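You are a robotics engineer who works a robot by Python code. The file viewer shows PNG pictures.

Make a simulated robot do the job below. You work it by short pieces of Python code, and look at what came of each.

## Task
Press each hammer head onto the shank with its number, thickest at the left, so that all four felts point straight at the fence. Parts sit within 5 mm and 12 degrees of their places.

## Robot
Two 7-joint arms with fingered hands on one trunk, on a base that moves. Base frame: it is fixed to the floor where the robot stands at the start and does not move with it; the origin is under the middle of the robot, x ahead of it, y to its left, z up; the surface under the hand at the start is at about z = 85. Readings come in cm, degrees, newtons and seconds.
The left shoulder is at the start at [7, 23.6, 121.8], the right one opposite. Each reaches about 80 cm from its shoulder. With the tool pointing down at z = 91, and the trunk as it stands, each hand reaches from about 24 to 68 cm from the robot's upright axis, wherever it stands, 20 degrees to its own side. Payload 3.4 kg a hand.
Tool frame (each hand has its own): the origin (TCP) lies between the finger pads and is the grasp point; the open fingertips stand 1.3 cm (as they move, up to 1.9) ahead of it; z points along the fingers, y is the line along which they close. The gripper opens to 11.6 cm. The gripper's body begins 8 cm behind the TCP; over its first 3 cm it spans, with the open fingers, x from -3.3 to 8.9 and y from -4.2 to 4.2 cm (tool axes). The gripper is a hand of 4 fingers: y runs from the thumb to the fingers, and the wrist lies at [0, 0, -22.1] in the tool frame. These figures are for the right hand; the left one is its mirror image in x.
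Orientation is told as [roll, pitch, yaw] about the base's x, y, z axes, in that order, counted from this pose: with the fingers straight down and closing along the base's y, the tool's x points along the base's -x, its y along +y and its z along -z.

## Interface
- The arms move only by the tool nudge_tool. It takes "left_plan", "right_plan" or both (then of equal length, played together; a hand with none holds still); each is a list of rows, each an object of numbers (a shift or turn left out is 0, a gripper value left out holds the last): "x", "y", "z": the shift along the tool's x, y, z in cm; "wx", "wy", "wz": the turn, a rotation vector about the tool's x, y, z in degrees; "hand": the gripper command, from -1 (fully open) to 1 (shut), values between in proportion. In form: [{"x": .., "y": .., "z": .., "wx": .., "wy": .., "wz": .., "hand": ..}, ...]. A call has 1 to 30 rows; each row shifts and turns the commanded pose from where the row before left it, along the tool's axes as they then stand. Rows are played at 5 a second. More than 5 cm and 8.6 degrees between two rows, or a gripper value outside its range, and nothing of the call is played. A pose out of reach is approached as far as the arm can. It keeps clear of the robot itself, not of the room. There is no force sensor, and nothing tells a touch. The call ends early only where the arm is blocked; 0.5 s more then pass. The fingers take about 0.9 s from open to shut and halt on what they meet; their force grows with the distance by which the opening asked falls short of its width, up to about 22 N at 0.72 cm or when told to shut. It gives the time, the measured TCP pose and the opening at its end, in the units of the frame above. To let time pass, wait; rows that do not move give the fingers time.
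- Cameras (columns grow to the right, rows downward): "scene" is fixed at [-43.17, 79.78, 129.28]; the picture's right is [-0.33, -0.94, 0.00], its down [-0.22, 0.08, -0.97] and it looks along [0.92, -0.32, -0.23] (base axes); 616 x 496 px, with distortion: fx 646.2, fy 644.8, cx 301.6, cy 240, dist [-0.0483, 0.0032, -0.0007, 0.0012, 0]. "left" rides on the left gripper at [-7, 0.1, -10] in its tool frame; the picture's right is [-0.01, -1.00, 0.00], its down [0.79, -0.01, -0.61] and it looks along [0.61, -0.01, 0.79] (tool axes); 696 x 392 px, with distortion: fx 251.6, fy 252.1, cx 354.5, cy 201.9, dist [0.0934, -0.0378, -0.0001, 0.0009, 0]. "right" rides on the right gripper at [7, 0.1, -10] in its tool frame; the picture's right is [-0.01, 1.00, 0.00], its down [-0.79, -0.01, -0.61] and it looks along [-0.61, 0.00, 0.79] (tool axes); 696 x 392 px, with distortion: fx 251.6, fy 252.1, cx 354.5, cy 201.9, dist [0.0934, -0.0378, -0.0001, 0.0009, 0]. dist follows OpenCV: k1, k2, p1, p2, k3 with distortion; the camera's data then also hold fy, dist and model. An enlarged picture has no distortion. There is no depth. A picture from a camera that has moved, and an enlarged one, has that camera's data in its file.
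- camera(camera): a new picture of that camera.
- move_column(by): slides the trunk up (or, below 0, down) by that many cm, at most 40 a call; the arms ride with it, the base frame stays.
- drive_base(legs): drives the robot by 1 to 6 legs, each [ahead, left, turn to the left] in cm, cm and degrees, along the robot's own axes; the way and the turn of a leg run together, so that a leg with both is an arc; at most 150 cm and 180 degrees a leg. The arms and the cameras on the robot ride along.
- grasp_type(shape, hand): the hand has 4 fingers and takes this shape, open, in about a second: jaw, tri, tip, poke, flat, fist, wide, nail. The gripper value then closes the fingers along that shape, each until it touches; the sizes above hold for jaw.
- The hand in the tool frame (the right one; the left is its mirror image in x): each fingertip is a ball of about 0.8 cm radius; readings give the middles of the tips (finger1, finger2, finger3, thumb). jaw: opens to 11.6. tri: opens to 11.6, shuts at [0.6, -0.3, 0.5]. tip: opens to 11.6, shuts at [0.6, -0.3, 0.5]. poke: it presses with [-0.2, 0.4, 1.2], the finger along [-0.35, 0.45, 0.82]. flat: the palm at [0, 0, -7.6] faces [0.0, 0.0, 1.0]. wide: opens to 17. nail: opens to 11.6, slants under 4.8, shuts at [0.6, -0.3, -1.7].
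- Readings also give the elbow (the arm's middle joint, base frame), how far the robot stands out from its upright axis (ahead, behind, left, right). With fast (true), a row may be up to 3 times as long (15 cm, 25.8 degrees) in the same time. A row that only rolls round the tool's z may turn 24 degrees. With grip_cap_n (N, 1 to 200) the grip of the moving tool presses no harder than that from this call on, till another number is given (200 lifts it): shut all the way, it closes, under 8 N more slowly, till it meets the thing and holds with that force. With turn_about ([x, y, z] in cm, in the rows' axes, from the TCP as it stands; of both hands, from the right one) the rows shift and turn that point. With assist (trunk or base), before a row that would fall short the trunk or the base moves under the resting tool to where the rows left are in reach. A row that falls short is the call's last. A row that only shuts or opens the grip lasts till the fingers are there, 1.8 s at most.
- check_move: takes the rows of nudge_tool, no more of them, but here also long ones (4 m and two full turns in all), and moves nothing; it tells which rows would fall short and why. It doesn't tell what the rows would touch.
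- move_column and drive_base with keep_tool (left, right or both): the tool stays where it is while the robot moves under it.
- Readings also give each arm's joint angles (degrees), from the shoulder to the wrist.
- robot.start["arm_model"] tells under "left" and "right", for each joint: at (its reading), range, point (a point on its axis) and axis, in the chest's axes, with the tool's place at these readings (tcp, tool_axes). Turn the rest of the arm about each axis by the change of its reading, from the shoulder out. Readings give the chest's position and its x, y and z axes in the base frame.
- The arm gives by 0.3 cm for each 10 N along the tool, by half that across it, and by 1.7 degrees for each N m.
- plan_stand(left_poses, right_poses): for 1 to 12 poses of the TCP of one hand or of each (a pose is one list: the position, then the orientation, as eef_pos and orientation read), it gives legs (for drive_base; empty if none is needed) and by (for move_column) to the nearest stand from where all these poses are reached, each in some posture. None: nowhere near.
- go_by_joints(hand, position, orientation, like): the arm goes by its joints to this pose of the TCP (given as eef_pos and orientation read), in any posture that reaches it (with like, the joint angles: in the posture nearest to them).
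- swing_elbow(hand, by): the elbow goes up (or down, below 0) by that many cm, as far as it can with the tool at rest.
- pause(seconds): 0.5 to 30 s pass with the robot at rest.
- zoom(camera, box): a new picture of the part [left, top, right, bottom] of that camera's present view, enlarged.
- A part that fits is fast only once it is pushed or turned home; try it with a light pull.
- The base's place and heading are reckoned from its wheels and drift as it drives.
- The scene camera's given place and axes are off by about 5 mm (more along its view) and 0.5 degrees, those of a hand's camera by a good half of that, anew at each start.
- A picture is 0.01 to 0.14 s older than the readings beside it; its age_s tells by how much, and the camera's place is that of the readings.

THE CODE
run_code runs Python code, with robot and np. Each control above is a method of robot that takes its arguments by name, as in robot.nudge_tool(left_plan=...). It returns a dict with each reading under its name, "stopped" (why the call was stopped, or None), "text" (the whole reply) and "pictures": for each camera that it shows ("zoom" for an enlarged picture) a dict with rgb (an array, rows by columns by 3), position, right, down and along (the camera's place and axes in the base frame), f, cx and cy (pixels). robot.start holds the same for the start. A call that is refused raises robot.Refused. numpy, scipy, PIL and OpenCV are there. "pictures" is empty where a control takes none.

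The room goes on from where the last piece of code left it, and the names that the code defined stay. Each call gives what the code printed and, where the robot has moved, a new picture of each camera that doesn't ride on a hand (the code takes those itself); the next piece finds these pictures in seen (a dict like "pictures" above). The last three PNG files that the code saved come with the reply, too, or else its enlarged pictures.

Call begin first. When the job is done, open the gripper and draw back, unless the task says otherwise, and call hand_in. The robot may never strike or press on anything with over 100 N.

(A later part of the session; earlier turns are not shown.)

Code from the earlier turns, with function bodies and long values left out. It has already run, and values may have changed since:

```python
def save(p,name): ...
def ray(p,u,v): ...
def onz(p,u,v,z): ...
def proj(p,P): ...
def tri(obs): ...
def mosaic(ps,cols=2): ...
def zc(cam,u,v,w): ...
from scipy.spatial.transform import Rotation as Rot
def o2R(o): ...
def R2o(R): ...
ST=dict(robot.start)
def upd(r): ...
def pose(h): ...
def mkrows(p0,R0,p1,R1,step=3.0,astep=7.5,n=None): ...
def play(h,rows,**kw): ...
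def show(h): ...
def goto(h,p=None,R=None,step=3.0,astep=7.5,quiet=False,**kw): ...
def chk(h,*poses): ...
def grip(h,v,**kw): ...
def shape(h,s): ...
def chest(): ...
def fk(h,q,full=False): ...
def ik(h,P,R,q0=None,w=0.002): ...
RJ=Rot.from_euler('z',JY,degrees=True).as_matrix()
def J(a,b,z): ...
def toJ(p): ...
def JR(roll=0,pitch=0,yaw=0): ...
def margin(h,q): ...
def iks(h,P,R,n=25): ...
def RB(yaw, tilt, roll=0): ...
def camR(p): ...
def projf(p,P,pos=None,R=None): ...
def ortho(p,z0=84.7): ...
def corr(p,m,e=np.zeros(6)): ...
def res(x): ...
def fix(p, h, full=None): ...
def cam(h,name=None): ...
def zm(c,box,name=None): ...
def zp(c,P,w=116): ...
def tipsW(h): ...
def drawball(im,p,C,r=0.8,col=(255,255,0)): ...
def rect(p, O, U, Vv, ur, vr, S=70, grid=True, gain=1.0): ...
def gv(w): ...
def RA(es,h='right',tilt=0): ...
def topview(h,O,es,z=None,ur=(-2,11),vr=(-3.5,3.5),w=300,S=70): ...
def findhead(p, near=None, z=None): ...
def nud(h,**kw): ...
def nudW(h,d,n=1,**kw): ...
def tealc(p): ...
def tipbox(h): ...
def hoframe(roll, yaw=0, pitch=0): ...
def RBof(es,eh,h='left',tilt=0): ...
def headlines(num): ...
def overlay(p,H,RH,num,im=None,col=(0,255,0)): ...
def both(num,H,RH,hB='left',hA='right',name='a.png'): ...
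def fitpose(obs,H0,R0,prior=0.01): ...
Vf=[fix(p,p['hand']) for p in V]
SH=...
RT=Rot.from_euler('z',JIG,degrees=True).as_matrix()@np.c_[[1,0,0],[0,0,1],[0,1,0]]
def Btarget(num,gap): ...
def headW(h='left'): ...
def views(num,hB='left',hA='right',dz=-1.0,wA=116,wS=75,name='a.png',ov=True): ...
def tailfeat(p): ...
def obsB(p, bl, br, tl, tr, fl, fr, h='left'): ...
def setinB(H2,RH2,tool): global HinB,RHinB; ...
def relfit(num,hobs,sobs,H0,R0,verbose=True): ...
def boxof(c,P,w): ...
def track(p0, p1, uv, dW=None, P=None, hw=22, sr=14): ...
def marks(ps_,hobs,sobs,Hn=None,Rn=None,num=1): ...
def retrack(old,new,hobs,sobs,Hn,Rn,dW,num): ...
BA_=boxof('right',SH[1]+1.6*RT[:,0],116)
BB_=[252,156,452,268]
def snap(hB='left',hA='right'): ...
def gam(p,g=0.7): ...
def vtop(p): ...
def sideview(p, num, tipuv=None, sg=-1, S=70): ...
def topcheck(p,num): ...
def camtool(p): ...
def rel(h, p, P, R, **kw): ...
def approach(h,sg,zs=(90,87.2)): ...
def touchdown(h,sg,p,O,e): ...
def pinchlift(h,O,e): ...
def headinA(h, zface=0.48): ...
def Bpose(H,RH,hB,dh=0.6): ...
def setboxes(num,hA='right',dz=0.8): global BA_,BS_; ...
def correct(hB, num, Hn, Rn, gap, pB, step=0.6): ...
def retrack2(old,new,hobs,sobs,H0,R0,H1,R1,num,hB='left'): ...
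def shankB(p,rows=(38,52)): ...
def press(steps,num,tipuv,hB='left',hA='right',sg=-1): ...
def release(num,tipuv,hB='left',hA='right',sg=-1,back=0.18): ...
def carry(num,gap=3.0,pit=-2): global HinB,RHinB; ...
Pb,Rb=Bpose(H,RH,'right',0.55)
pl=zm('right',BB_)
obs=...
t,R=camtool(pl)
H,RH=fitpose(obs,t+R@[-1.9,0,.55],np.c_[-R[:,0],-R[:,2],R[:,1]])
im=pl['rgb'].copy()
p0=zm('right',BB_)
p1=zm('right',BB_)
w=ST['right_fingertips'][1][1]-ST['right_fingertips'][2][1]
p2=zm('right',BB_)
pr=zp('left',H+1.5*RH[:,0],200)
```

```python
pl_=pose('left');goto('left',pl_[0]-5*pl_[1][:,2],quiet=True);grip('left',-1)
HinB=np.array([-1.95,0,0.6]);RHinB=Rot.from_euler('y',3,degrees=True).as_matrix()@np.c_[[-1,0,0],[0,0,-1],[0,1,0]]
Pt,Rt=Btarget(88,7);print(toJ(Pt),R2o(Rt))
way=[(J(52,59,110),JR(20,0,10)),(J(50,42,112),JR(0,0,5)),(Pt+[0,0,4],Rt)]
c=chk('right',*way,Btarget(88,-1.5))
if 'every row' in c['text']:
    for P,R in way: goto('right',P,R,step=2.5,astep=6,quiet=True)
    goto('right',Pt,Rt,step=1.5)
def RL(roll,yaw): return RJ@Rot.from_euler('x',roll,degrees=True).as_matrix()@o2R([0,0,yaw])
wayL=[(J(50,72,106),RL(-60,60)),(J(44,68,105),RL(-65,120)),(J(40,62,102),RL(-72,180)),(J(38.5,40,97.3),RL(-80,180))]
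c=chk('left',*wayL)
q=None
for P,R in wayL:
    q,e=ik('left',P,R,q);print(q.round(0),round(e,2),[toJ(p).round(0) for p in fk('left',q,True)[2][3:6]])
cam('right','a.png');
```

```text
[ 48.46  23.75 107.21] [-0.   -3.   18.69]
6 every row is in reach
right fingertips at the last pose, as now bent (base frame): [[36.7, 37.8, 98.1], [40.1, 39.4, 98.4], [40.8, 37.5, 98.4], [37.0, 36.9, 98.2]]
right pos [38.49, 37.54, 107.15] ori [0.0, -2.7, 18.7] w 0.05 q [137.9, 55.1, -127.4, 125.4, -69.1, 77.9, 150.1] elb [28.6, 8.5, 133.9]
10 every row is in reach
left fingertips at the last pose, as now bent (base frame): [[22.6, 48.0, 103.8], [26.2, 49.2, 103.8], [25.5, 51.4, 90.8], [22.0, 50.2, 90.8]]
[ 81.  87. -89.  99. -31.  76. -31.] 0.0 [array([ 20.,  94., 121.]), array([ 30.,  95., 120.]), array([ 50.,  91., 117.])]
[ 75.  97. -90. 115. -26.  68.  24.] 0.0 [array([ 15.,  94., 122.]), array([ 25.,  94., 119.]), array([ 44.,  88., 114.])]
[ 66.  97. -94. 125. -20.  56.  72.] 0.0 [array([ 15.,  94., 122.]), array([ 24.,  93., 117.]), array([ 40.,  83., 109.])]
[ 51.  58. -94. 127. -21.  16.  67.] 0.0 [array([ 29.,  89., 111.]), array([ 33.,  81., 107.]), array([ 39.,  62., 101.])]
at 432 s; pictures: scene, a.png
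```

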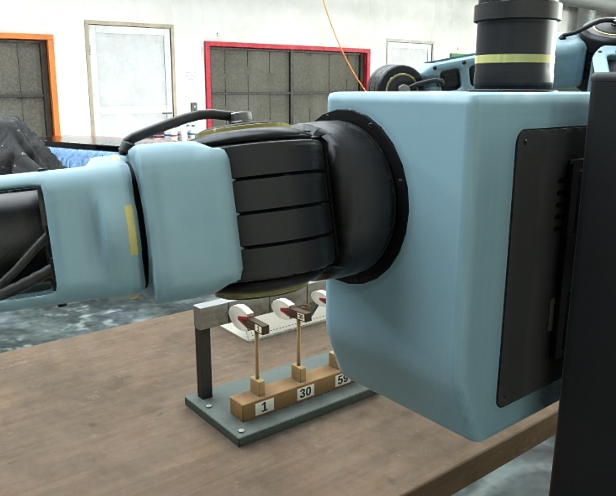

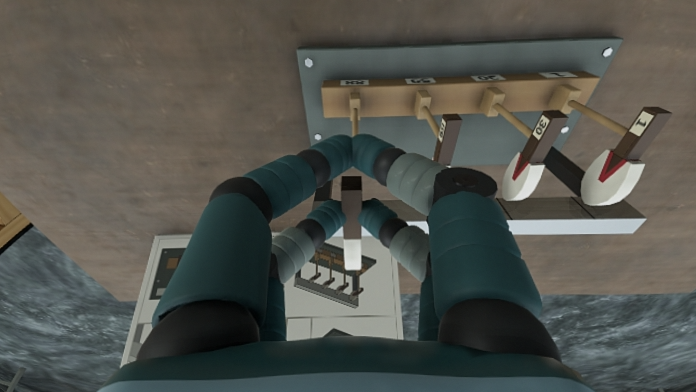

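```python
def blob(p,u,v,r=7):
    g=p['rgb'][v-r:v+r+1,u-r:u+r+1].astype(float).min(2);w=np.clip(g-(g.max()+np.median(g))/2,0,None);yy,xx=np.mgrid[-r:r+1,-r:r+1]
    return u+(w*xx).sum()/w.sum(),v+(w*yy).sum()/w.sum()
def boltsW(p,uvs,z): return np.array([onz(p,*blob(p,u,v),z) for u,v in uvs])
zb=tri([(Vf[0],*blob(Vf[0],326,57)),(Vf[2],*blob(Vf[2],387,171)),(Vf[8],*blob(Vf[8],462,81))]);print(zb)
B0=boltsW(Vf[0],[(326,57),(536,50),(331,115),(514,110)],zb[0][2])
f=cam('right');B1=boltsW(f,[(308,62),(606,52),(318,136),(565,130)],zb[0][2]);print(B0,B1)
c0,c1=B0.mean(0),B1.mean(0);a0,a1=(B0-c0)[:,:2],(B1-c1)[:,:2]
th=np.arctan2((a0[:,0]*a1[:,1]-a0[:,1]*a1[:,0]).sum(),(a0*a1).sum());W=Rot.from_euler('z',th).as_matrix();print(np.degrees(th),c1-c0)
SH0=dict(SH);RT0=RT.copy()
SH={n:c1+W@(SH0[n]-c0) for n in SH0};RT=W@RT0;print({n:toJ(SH[n]) for n in SH})
for P,R in wayL: goto('left',P,R,step=2.5,astep=7,quiet=True)
show('left')
Pt,Rt=Btarget(88,3);goto('right',Pt,Rt,step=1)
setboxes(88,'left')
pa,ps,pb=snap('right','left')
save(mosaic([gam(pa),gam(pb)],1),'a.png');cam('left','b.png');
```

```text
(array([38.83, 32.88, 86.5 ]), [0.066, 0.043, 0.105])
[[38.77 32.88 86.5 ]
 [28.94 61.89 86.5 ]
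 [46.62 35.54 86.5 ]
 [36.81 64.56 86.5 ]] [[38.82 33.1  86.5 ]
 [28.81 62.16 86.5 ]
 [46.69 35.79 86.5 ]
 [36.7  64.86 86.5 ]]
0.28503669605361026 [-0.03  0.26  0.  ]
{1: array([50.34, 44.96, 99.24]), 30: array([50.4 , 37.99, 99.14]), 59: array([50.46, 31.  , 99.14]), 88: array([50.55, 24.02, 99.11])}
left pos [23.86, 50.35, 97.38] ori [79.8, -0.1, -161.6] w 11.57 q [54.0, 59.1, -96.6, 128.0, -17.2, 15.6, 64.7] elb [-0.44, 93.75, 111.4]
right pos [38.45, 38.1, 103.2] ori [-0.3, -3.1, 18.7] w 0.05 q [133.5, 53.3, -129.2, 126.5, -74.2, 73.1, 152.9] elb [29.96, 9.02, 132.69]
at 444 s; pictures: scene, a.png, b.png
```

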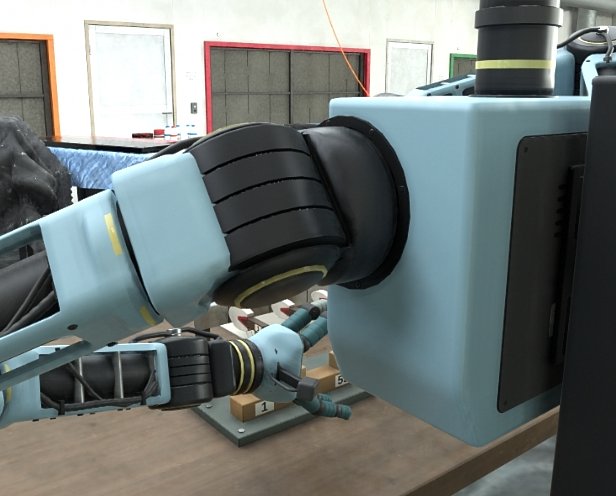

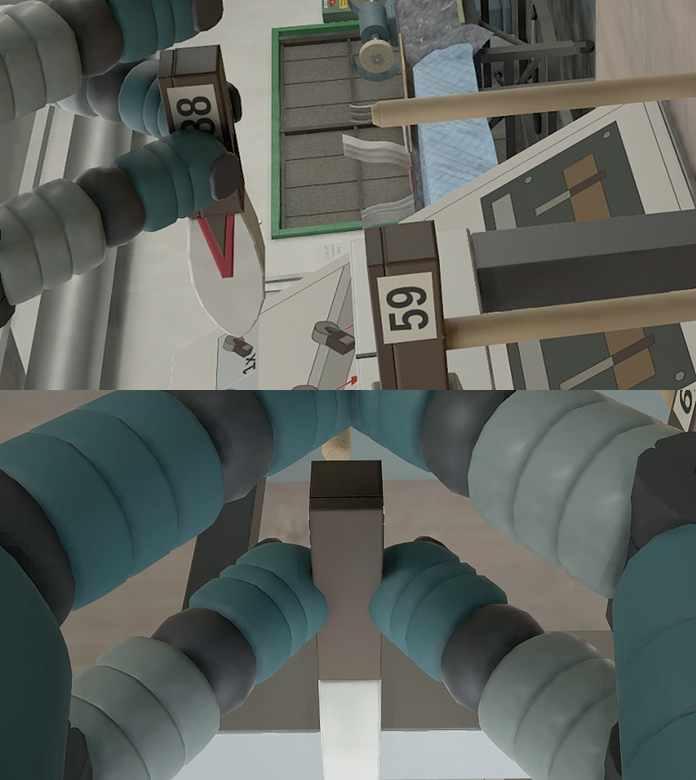

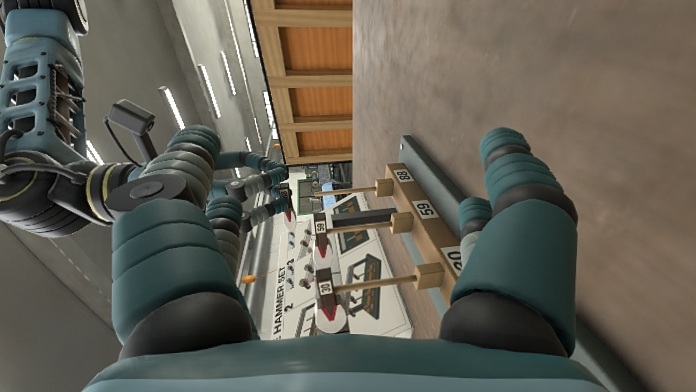

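```python
hobs=obsB(pb,(312,71),(381,71),(309,121),(384,121),(319,290),(381,290))+[(pa,(5.4,.12,.5),(221,277)),(pa,(5.4,-.12,.5),(233,276)),(pa,(3.6,.4,.5),(197,218)),(pa,(3.6,-.4,.5),(235,213)),(pa,(3.6,-.6,.5),(243,212)),(pa,(0,.6,.5),(160,76)),(pa,(0,-.6,.5),(218,71)),(pa,(0,.6,-.5),(160,50)),(pa,(0,-.6,-.5),(219,45)),(pa,(7.2,0,.5),(241,336))]
sobs=[(pa,'tip',(372,114)),(pa,'ax',(690,86)),(pb,'tip',(336,58))]
Hn,Rn,off,ang=relfit(88,hobs,sobs,*headW('right'))
Hg,Rg=correct('right',88,Hn,Rn,0.5,pb);show('right')
old=(pa,ps,pb);pa,ps,pb=snap('right','left')
hobs,sobs=retrack2(old,(pa,ps,pb),hobs,sobs,Hn,Rn,Hg,Rg,88,'right')
sobs.append((pb,'ax',shankB(pb,(52,66))));print(sobs[-1][2])
save(mosaic(marks((pa,pb),hobs,sobs),1),'a.png')
Hn,Rn,off,ang=relfit(88,hobs,sobs,Hg,Rg)
```

```text
res [ 0. -0. -1. -1.  1. -0. -1. -1.  0.  1. -1.  0.  1.  1.  0.  1. -1. -1.
 -0. -0.  1. -0. -2.  1.  0.  1. -0.  0.  0.  0. -1.  0.  1. -1.  1.  1.
  2.]
mouth - tip (es,up,en) [0.37 2.94 0.2 ] angles(es,eh,en) [ 0.14  0.44 -0.49] sd [0.03 0.02 0.03 0.74 0.42 0.32]
right pos [38.26, 37.86, 100.79] ori [-0.3, -3.7, 19.1] w 0.05 q [128.2, 55.3, -127.7, 128.3, -80.0, 72.3, 154.8] elb [30.29, 8.72, 130.89]
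(np.float64(343.5), np.float64(59.0))
res [ 1. -0. -1. -1.  1. -0. -2. -1.  0.  1. -0.  1. -0.  1. -1.  1. -1. -0.
 -0. -0.  1.  0.  4. -7. -0.  1.  1. -0.]
mouth - tip (es,up,en) [-0.04  0.49  0.11] angles(es,eh,en) [-0.21 -0.14  0.6 ] sd [0.04 0.02 0.03 1.   0.64 0.42]
at 446 s; pictures: scene, a.png
```

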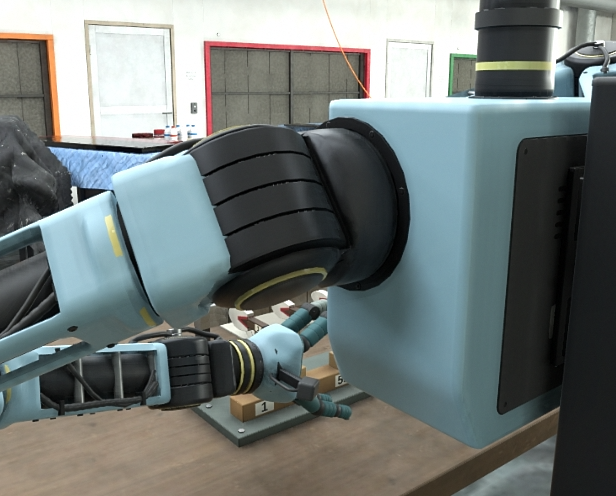

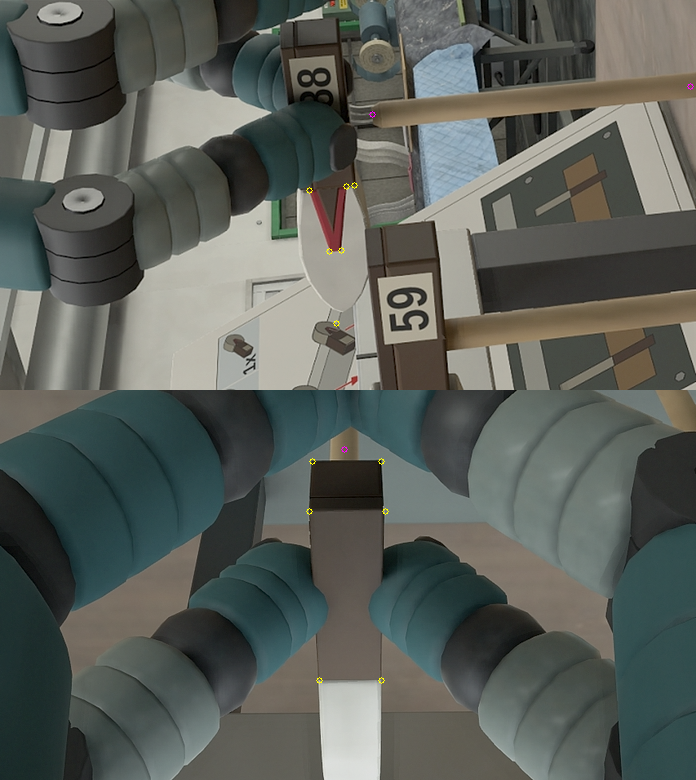

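```python
hobs=[o for o in hobs if o[1][0]!=7.2]+[(pa,(7.2,0,.5),(343,311)),(pa,(0,.6,.5),(281,49)),(pa,(0,-.6,.5),(342,44))]
Hn,Rn,off,ang=relfit(88,hobs,sobs,Hg,Rg)
pb2=zm('right',[252,70,452,212]);save(gam(pb2),'a.png');print(pb2['rgb'].shape,pb2['f'],pb2['cx'],pb2['cy'],pb['f'],pb['cx'],pb['cy'])
print(projf(pb2,np.array([SH[88]-[0,0,d] for d in (4,6,8)]))[0])
```

```text
res [ 1. -0. -1. -1.  1. -0. -1. -1. -0.  1. -1.  1.  1.  1. -0.  1. -0. -0.
  0. -0.  1. -0. -0. -0. -1. -0. -1. -0.  0.  1.  1. -0.]
mouth - tip (es,up,en) [-0.03  0.48  0.09] angles(es,eh,en) [0.27 0.29 0.51] sd [0.04 0.02 0.03 0.9  0.42 0.33]
(390, 696, 3) 706.1 354.9 361.2 880.5 356.7 159.9
[[349.97 261.14]
 [350.03 221.  ]
 [350.08 186.64]]
at 446 s; pictures: a.png
```

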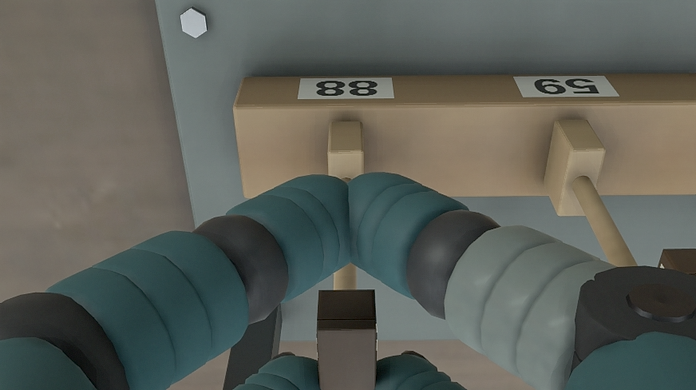

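```python
nudW('right',0.03*RT[:,0]-0.08*RT[:,2])
P88=dict(hB='right',hA='left',sg=1)
press([(0.5,0),(0.3,0),(0.22,0)],88,(372,114),**P88)
```

```text
0.5 [38.29, 37.91, 100.15] (309, 383, 70, 120) [-1.9   1.03  0.42 -1.92 -1.    0.46]
0.3 [38.18, 37.75, 100.02] (309, 383, 71, 121) [-1.9   1.03  0.42 -1.92 -1.    0.46]
0.22 [38.23, 37.89, 99.92] (309, 383, 70, 118) [-1.9   1.03  0.42 -1.92 -1.    0.46]
at 448 s; pictures: scene, a.png
```

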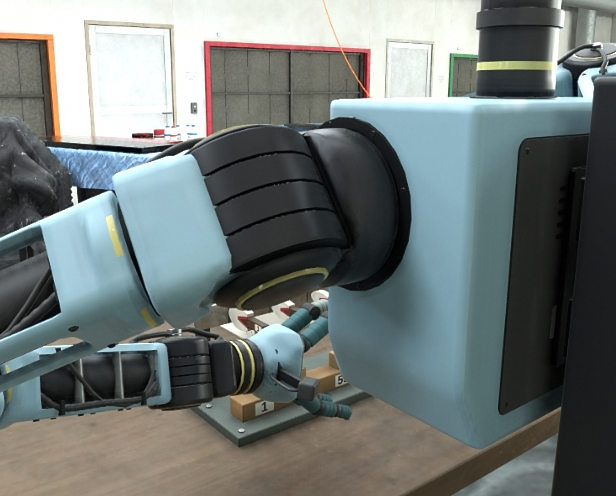

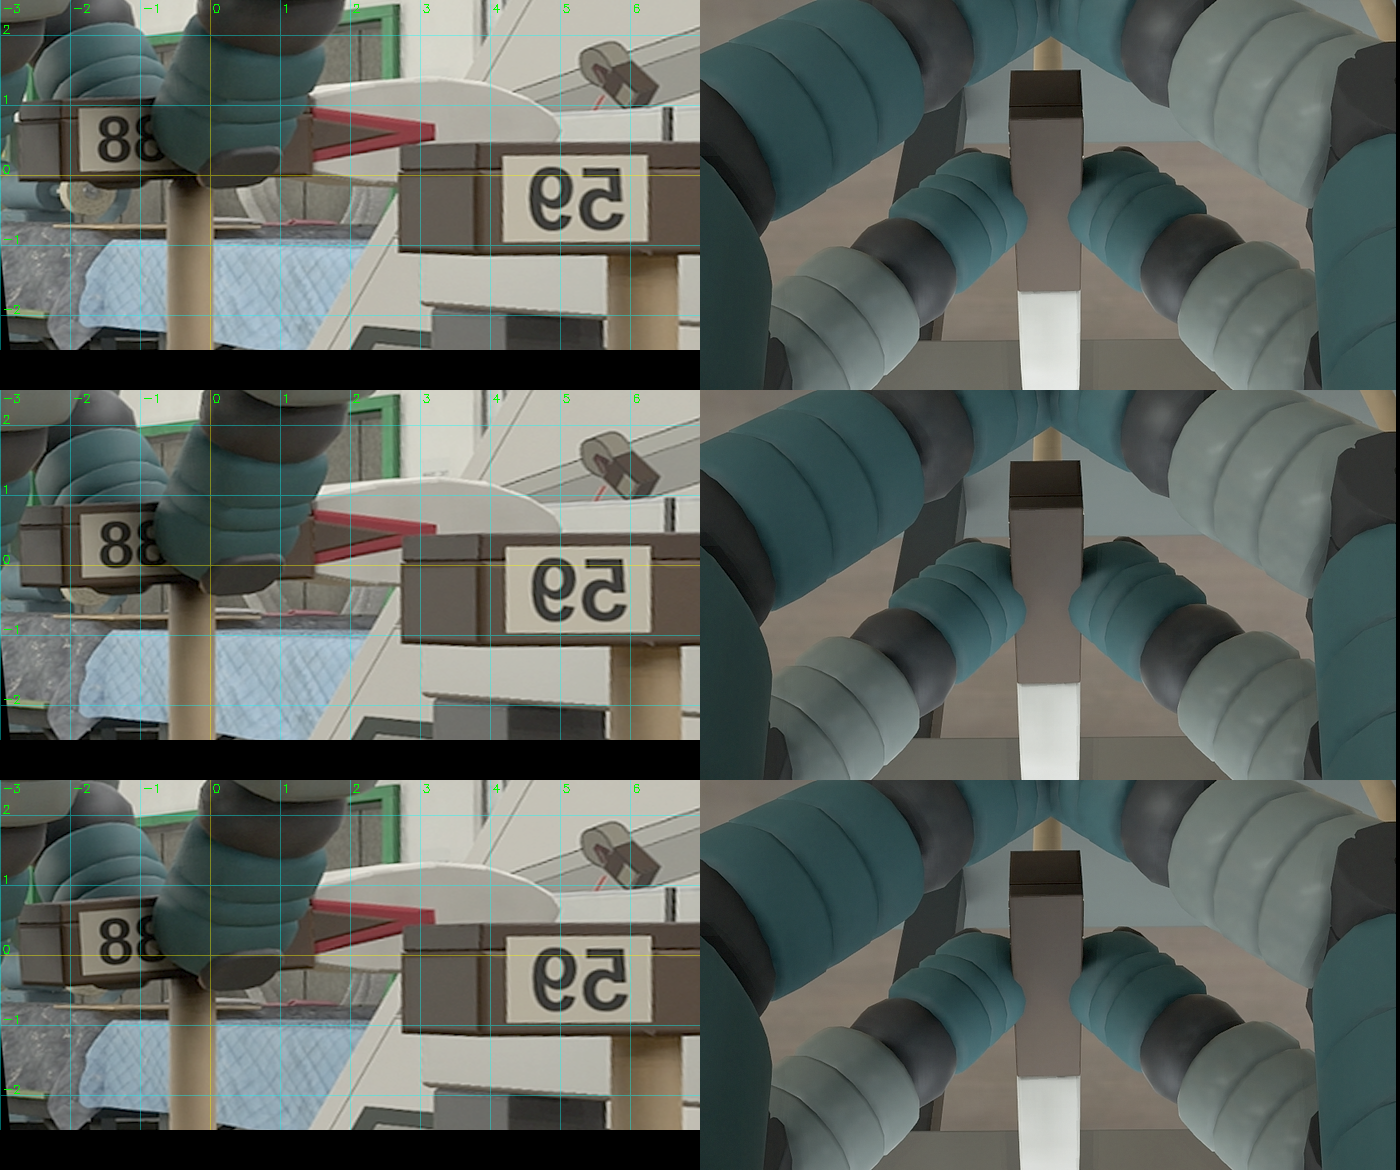

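```python
press([(0.15,0.08),(0.25,0.02),(0.25,0.02)],88,(372,114),**P88)
```

```text
0.15 [38.29, 37.75, 99.85] (309, 383, 72, 121) [-1.9   1.03  0.42 -1.92 -1.    0.46]
0.25 [38.39, 37.95, 99.69] (308, 382, 72, 121) [-1.9   1.03  0.42 -1.92 -1.    0.46]
0.25 [38.31, 37.82, 99.42] (308, 382, 74, 126) [-1.9   1.03  0.42 -1.92 -1.    0.46]
at 450 s; pictures: scene, a.png
```

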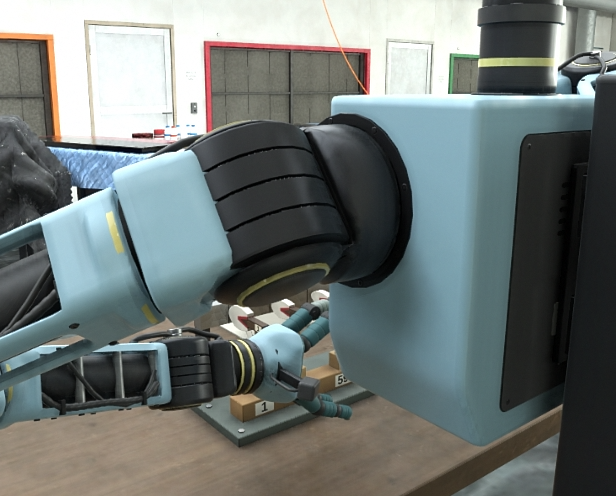

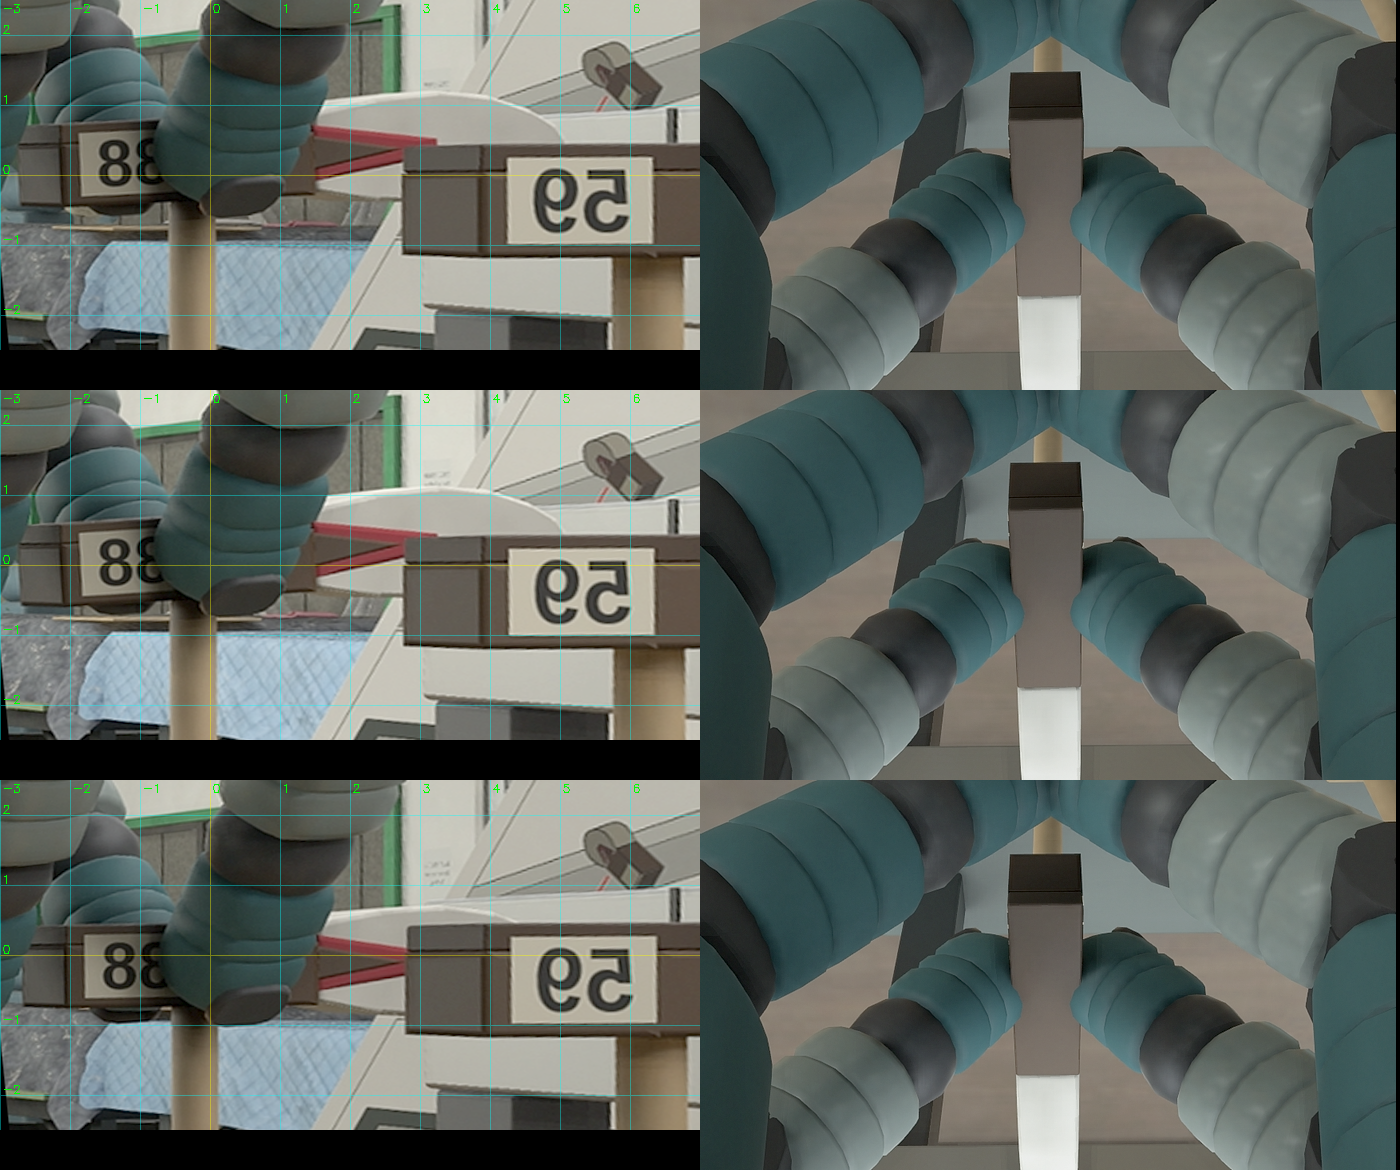

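```python
press([(0.25,0.0),(0.25,0.0),(0.2,0.0)],88,(372,114),**P88)
```

```text
0.25 [38.35, 37.88, 99.3] (308, 383, 73, 123) [-1.9   1.03  0.42 -1.92 -1.    0.46]
0.25 [38.22, 37.86, 98.99] (305, 381, 76, 123) [-1.91  0.89  0.39 -1.92 -1.    0.46]
0.2 [38.29, 37.96, 99.0] (304, 379, 77, 124) [-1.95  0.94  0.35 -1.92 -1.    0.46]
at 452 s; pictures: scene, a.png
```

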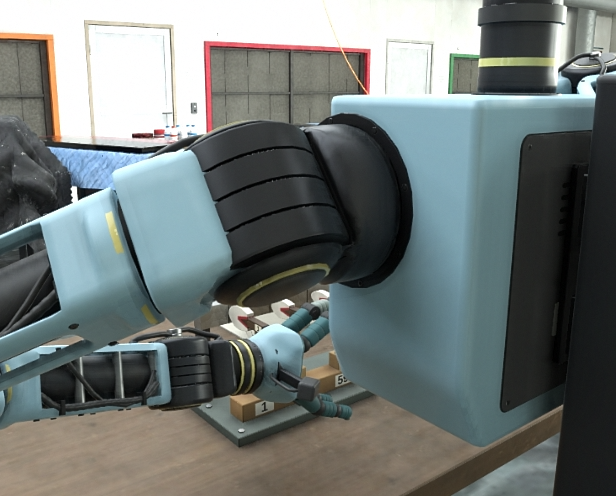

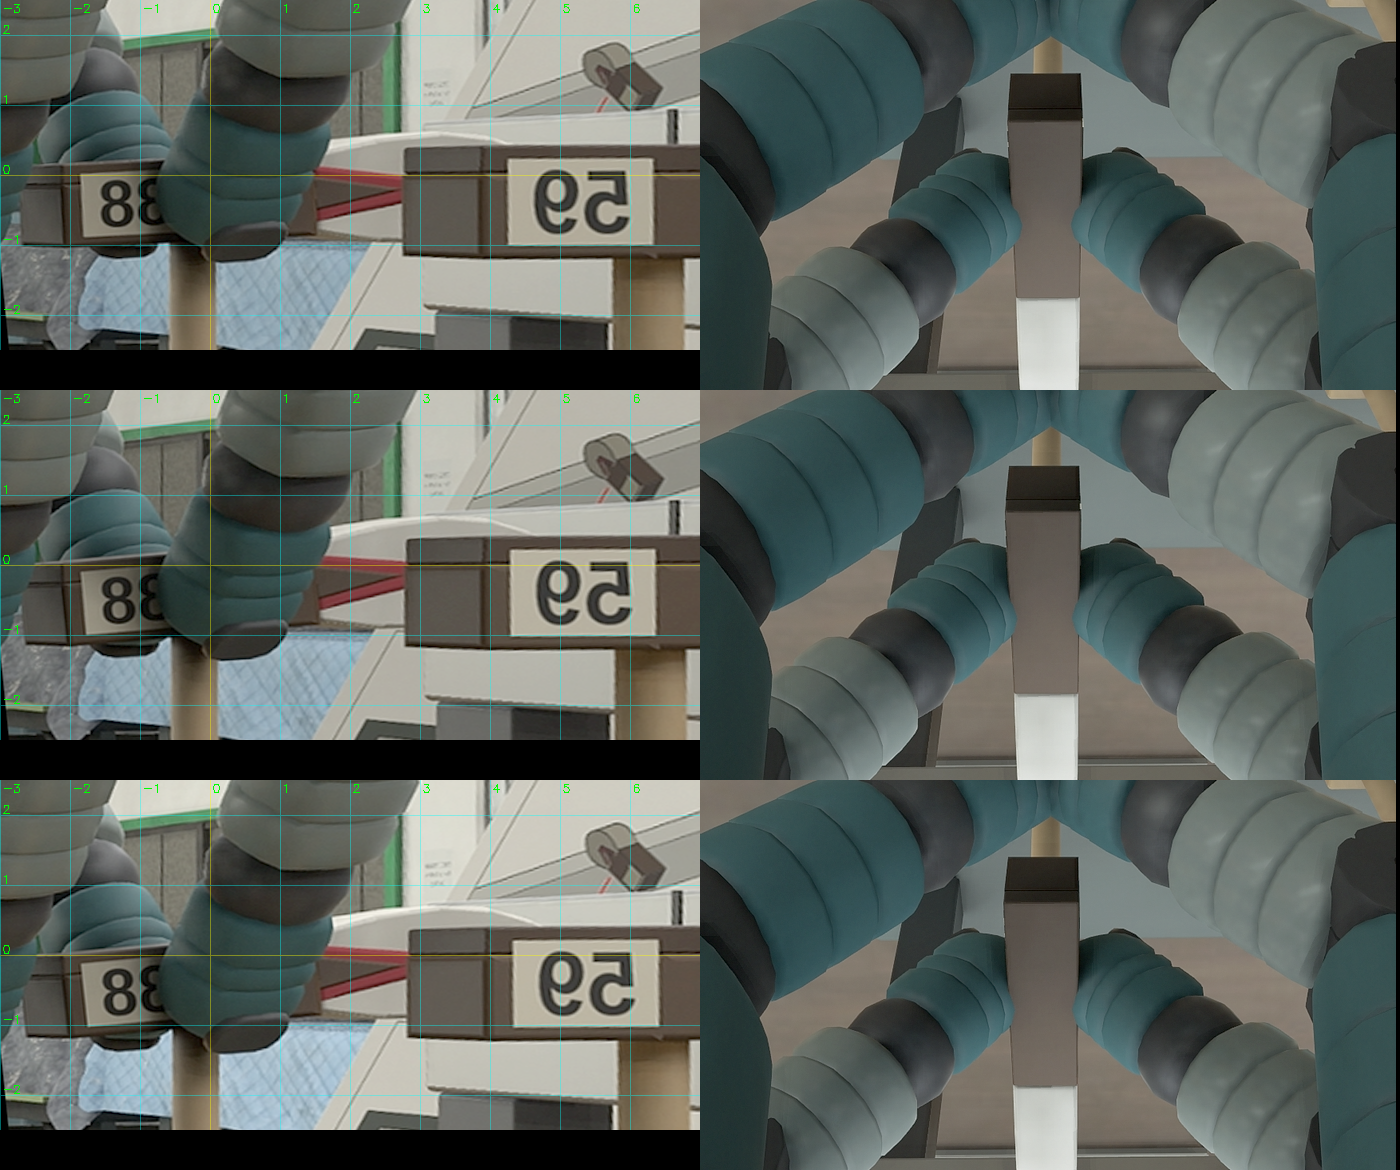

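```python
press([(-0.85,-0.03),(-0.28,0.0)],88,(372,114),**P88)
```

```text
-0.85 [38.17, 37.91, 99.27] (305, 379, 71, 119) [-1.94  0.9   0.38 -1.97 -1.14  0.38]
-0.28 [38.35, 37.91, 99.37] (306, 381, 70, 121) [-1.96  1.06  0.4  -1.91 -0.95  0.38]
at 454 s; pictures: scene, a.png
```

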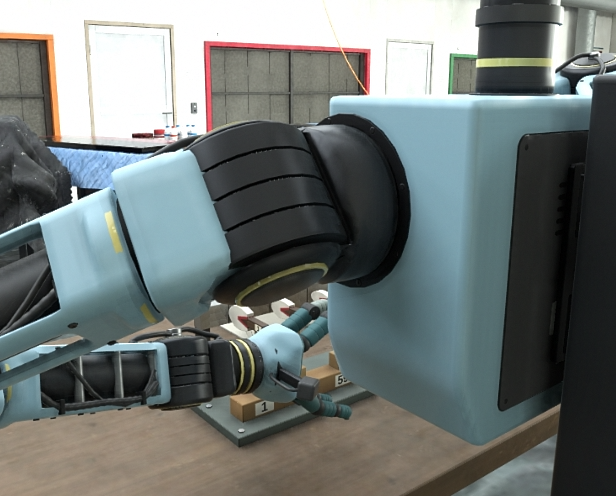

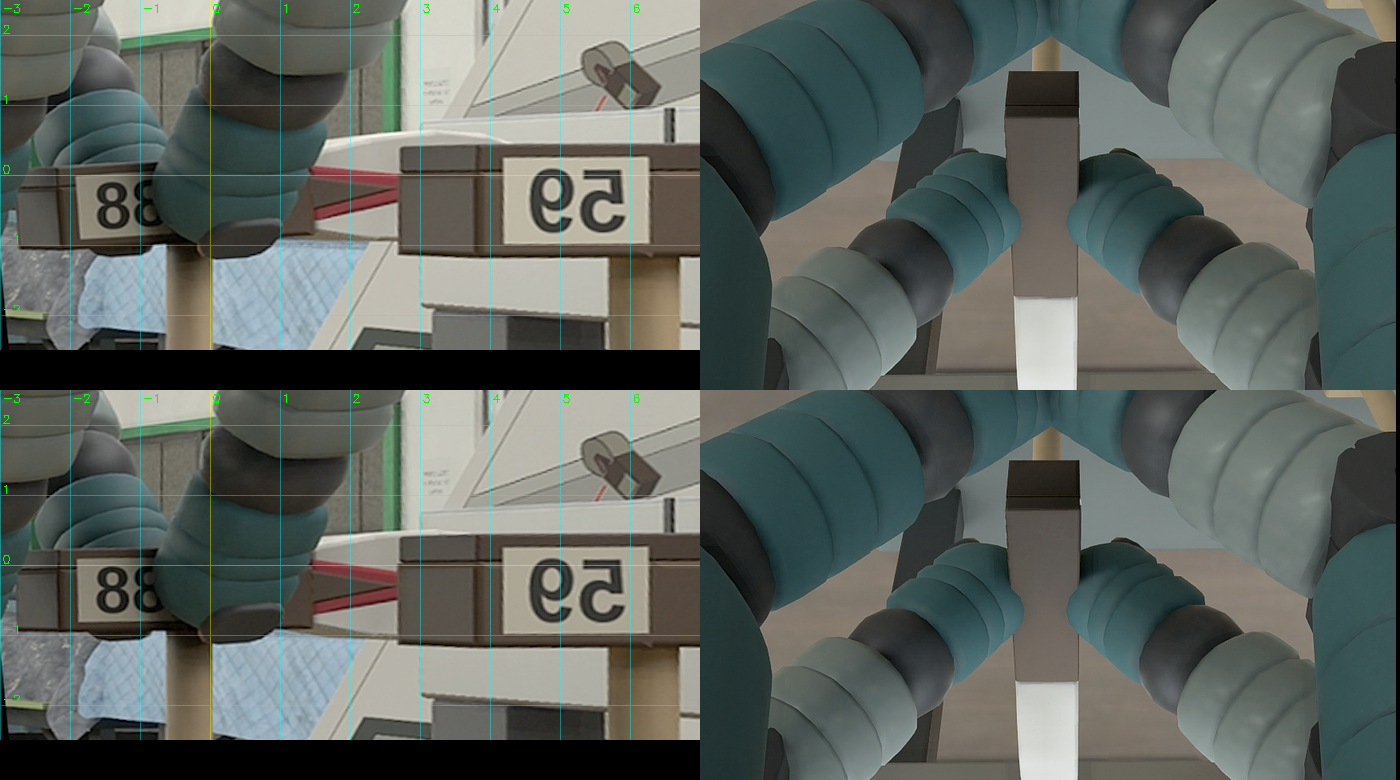

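```python
release(88,(372,114),back=0.17,**P88)
nudW('right',[0,0,6],3)
grip('right',-1)
goto('right',J(60,34.5,116),JR(0,0,5))
ft=cam('right');zt=zp('right',J(53,34.5,99),400)
mid=(SH[30]+SH[59])/2+[0,0,0.3]
save(rect(zt,mid,-RT[:,2],RT[:,0],(-14,14),(-4,10),S=45,gain=1.3),'b.png')
ims=[]
for n in (1,30,59):
    p=zp('left',SH[n]+1.6*RT[:,0],200);ims.append(gam(p))
save(mosaic([cam('left'),ft]+ims[1:]),'c.png')
```

```text
right pos [46.1, 51.8, 115.92] ori [0.2, -0.1, 23.3] w 11.49 q [123.0, 21.9, -107.7, 77.2, -59.6, 92.7, 136.9] elb [33.33, 23.99, 135.29]
at 461 s; pictures: scene, a.png, b.png, c.png
```

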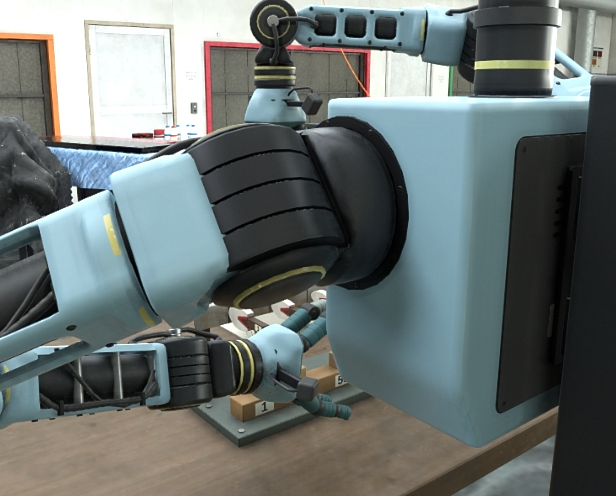

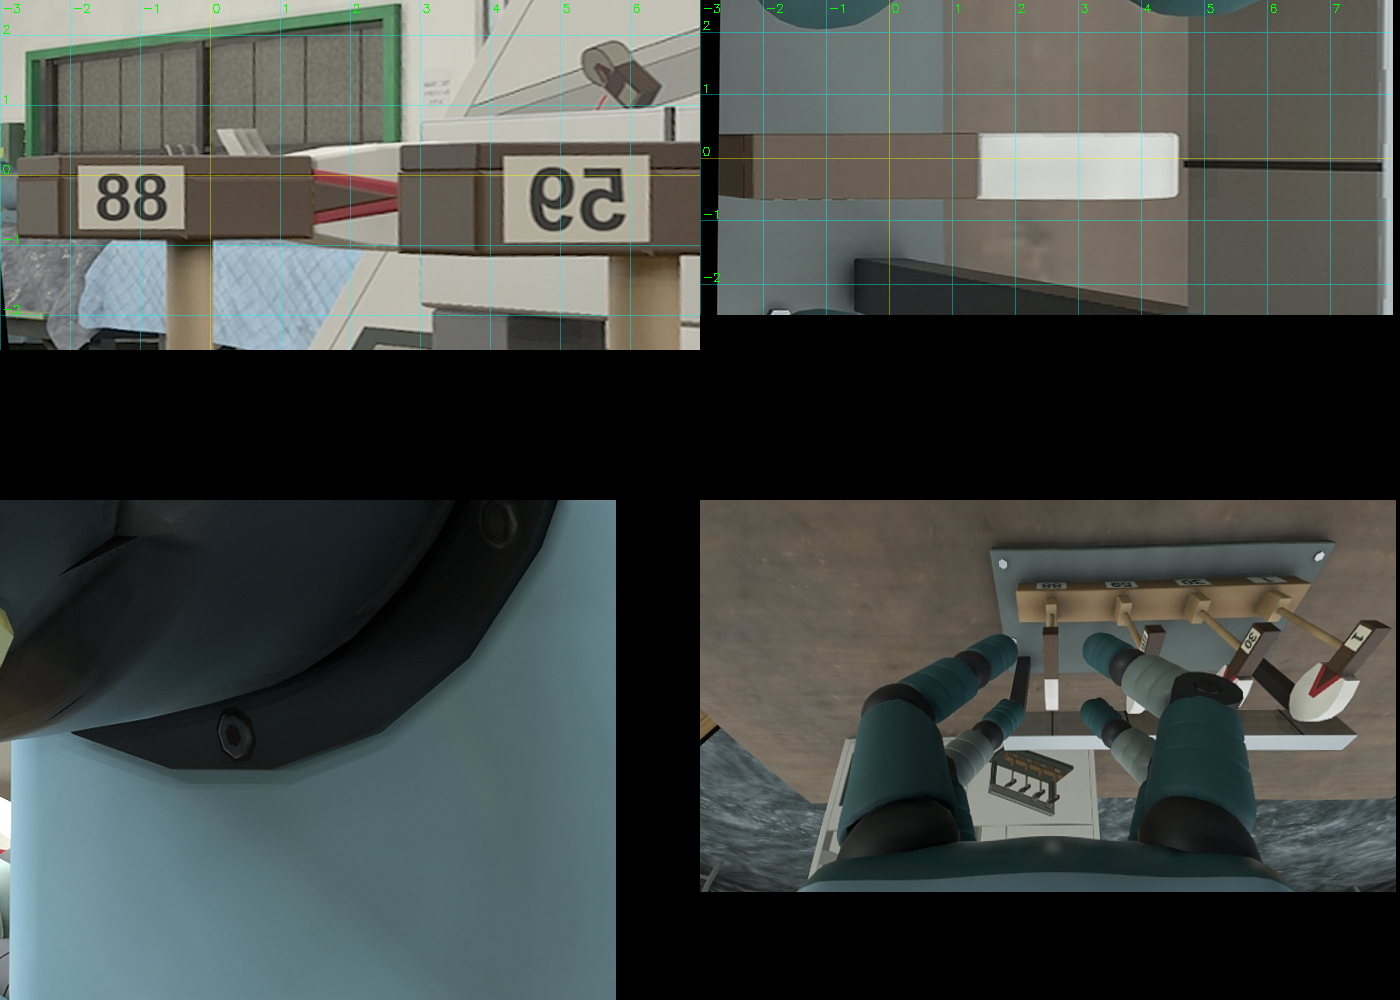

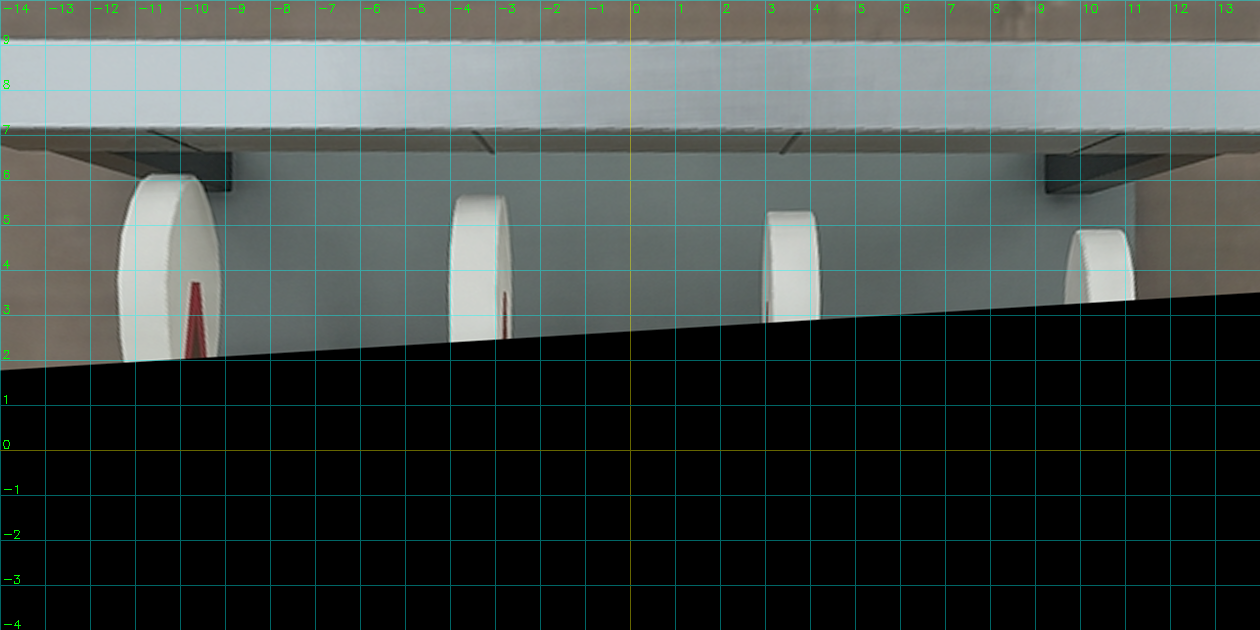

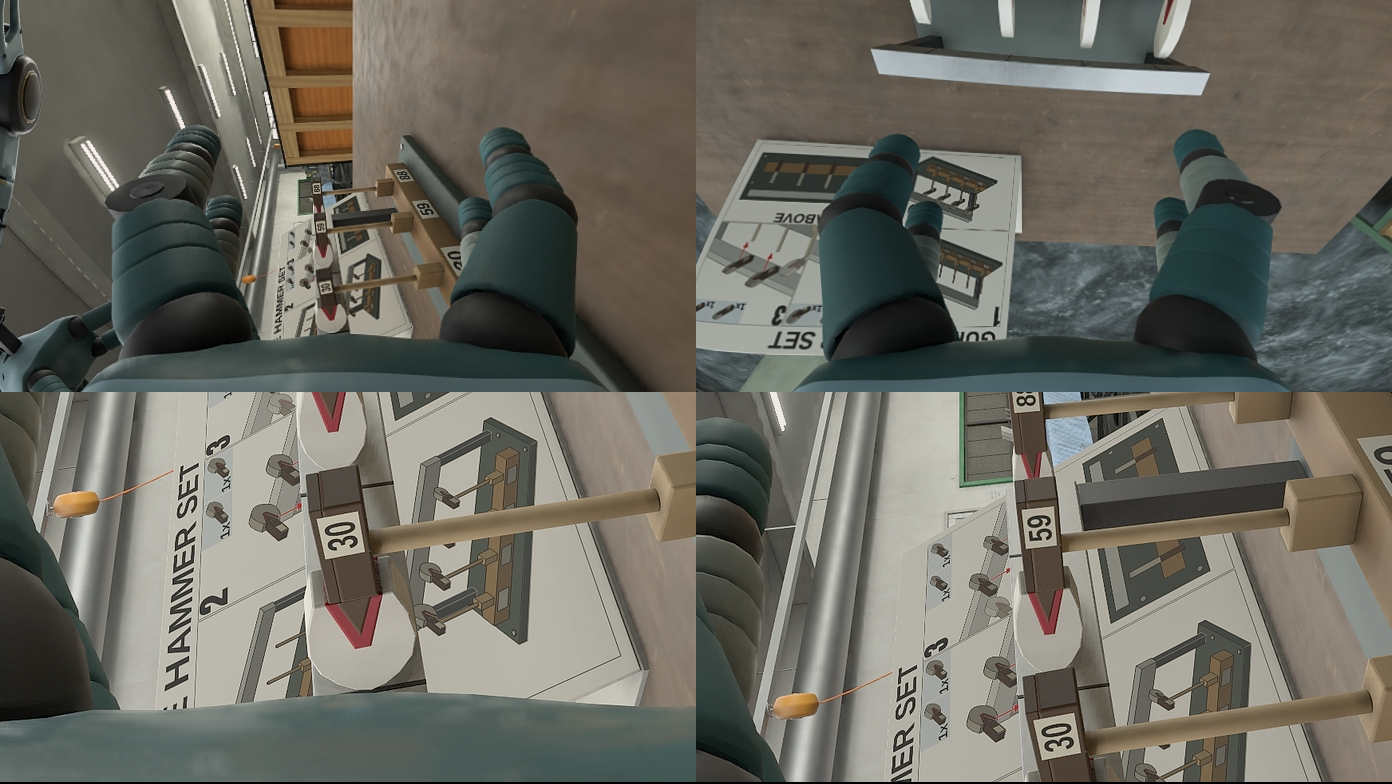

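```python
goto('left',J(38.5,54,97.3))
setboxes(30,'left',0)
a=zm('left',BA_);save(mosaic([gam(a),sideview(a,30,None,1)],1),'a.png')
Rg=RBof(RT[:,0],RT[:,1],'right');Pg=SH[30]+[0,0,-0.3]+0.45*RT[:,0]+[0,0,0.6]
c=chk('right',(Pg+[0,0,8],Rg),(Pg-[0,0,1],Rg));print(ik('right',Pg,Rg))
```

```text
left pos [19.47, 63.09, 97.5] ori [79.9, 0.1, -161.7] w 11.57 q [49.4, 83.7, -91.5, 126.7, -11.7, 41.1, 56.2] elb [-10.44, 95.62, 117.58]
2 every row is in reach
right fingertips at the last pose, as now bent (base frame): [[32.3, 57.6, 97.8], [35.9, 58.9, 97.8], [40.2, 46.4, 97.8], [36.7, 45.2, 97.8]]
(array([ 114.54,   24.46, -115.92,  107.12,  -72.06,   69.95,  164.28]), np.float64(0.0011458573747182524))
at 463 s; pictures: scene, a.png
```

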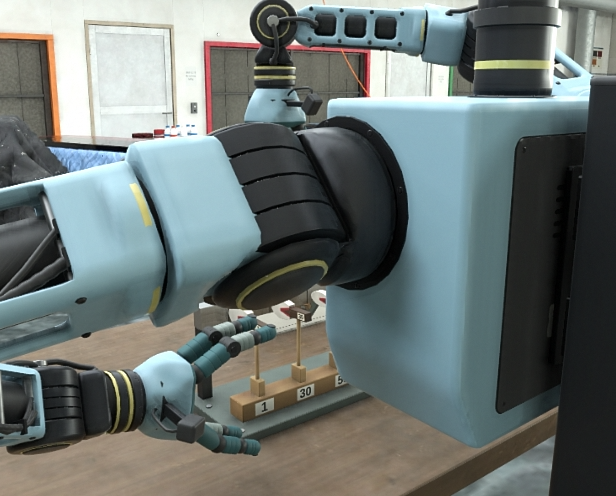

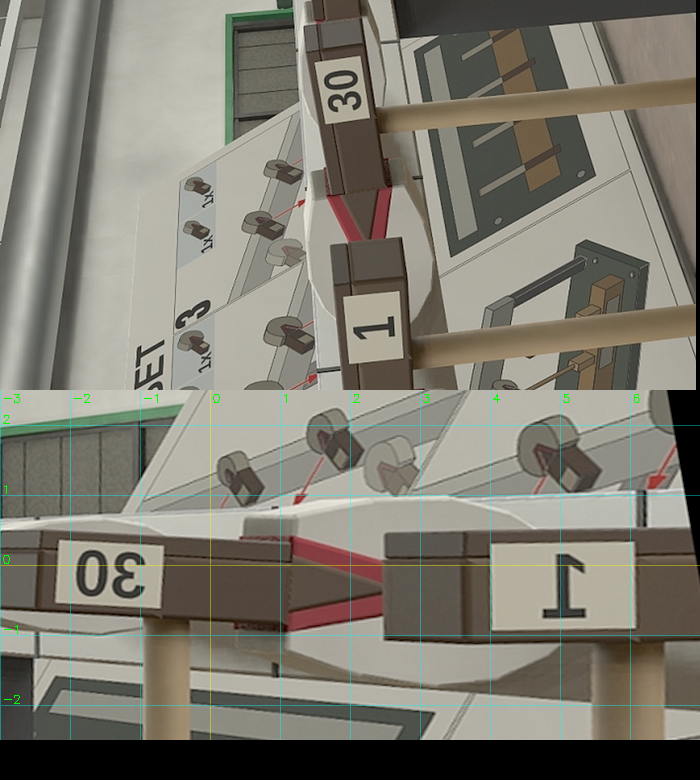

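```python
grip('right',gv(2.6))
Pg=Pg-0.1*RT[:,0]
goto('right',Pg+[0,0,8],Rg,quiet=True);goto('right',Pg+[0,0,3],Rg,step=1.2,quiet=True)
b0=zm('right',[252,130,452,242])
goto('right',Pg,Rg,step=0.8)
a,_,b=snap('right','left')
tip30=tuple(projf(a,SH[30]-0.25*RT[:,0])[0][0])
save(mosaic([gam(b0),gam(b),gam(a),sideview(a,30,tip30,1)]),'a.png')
```

```text
right pos [36.25, 52.19, 99.37] ori [0.4, 0.1, 19.1] w 2.57 q [116.1, 24.5, -117.6, 107.8, -70.7, 68.2, 163.5] elb [34.96, 22.84, 131.95]
at 470 s; pictures: scene, a.png
```

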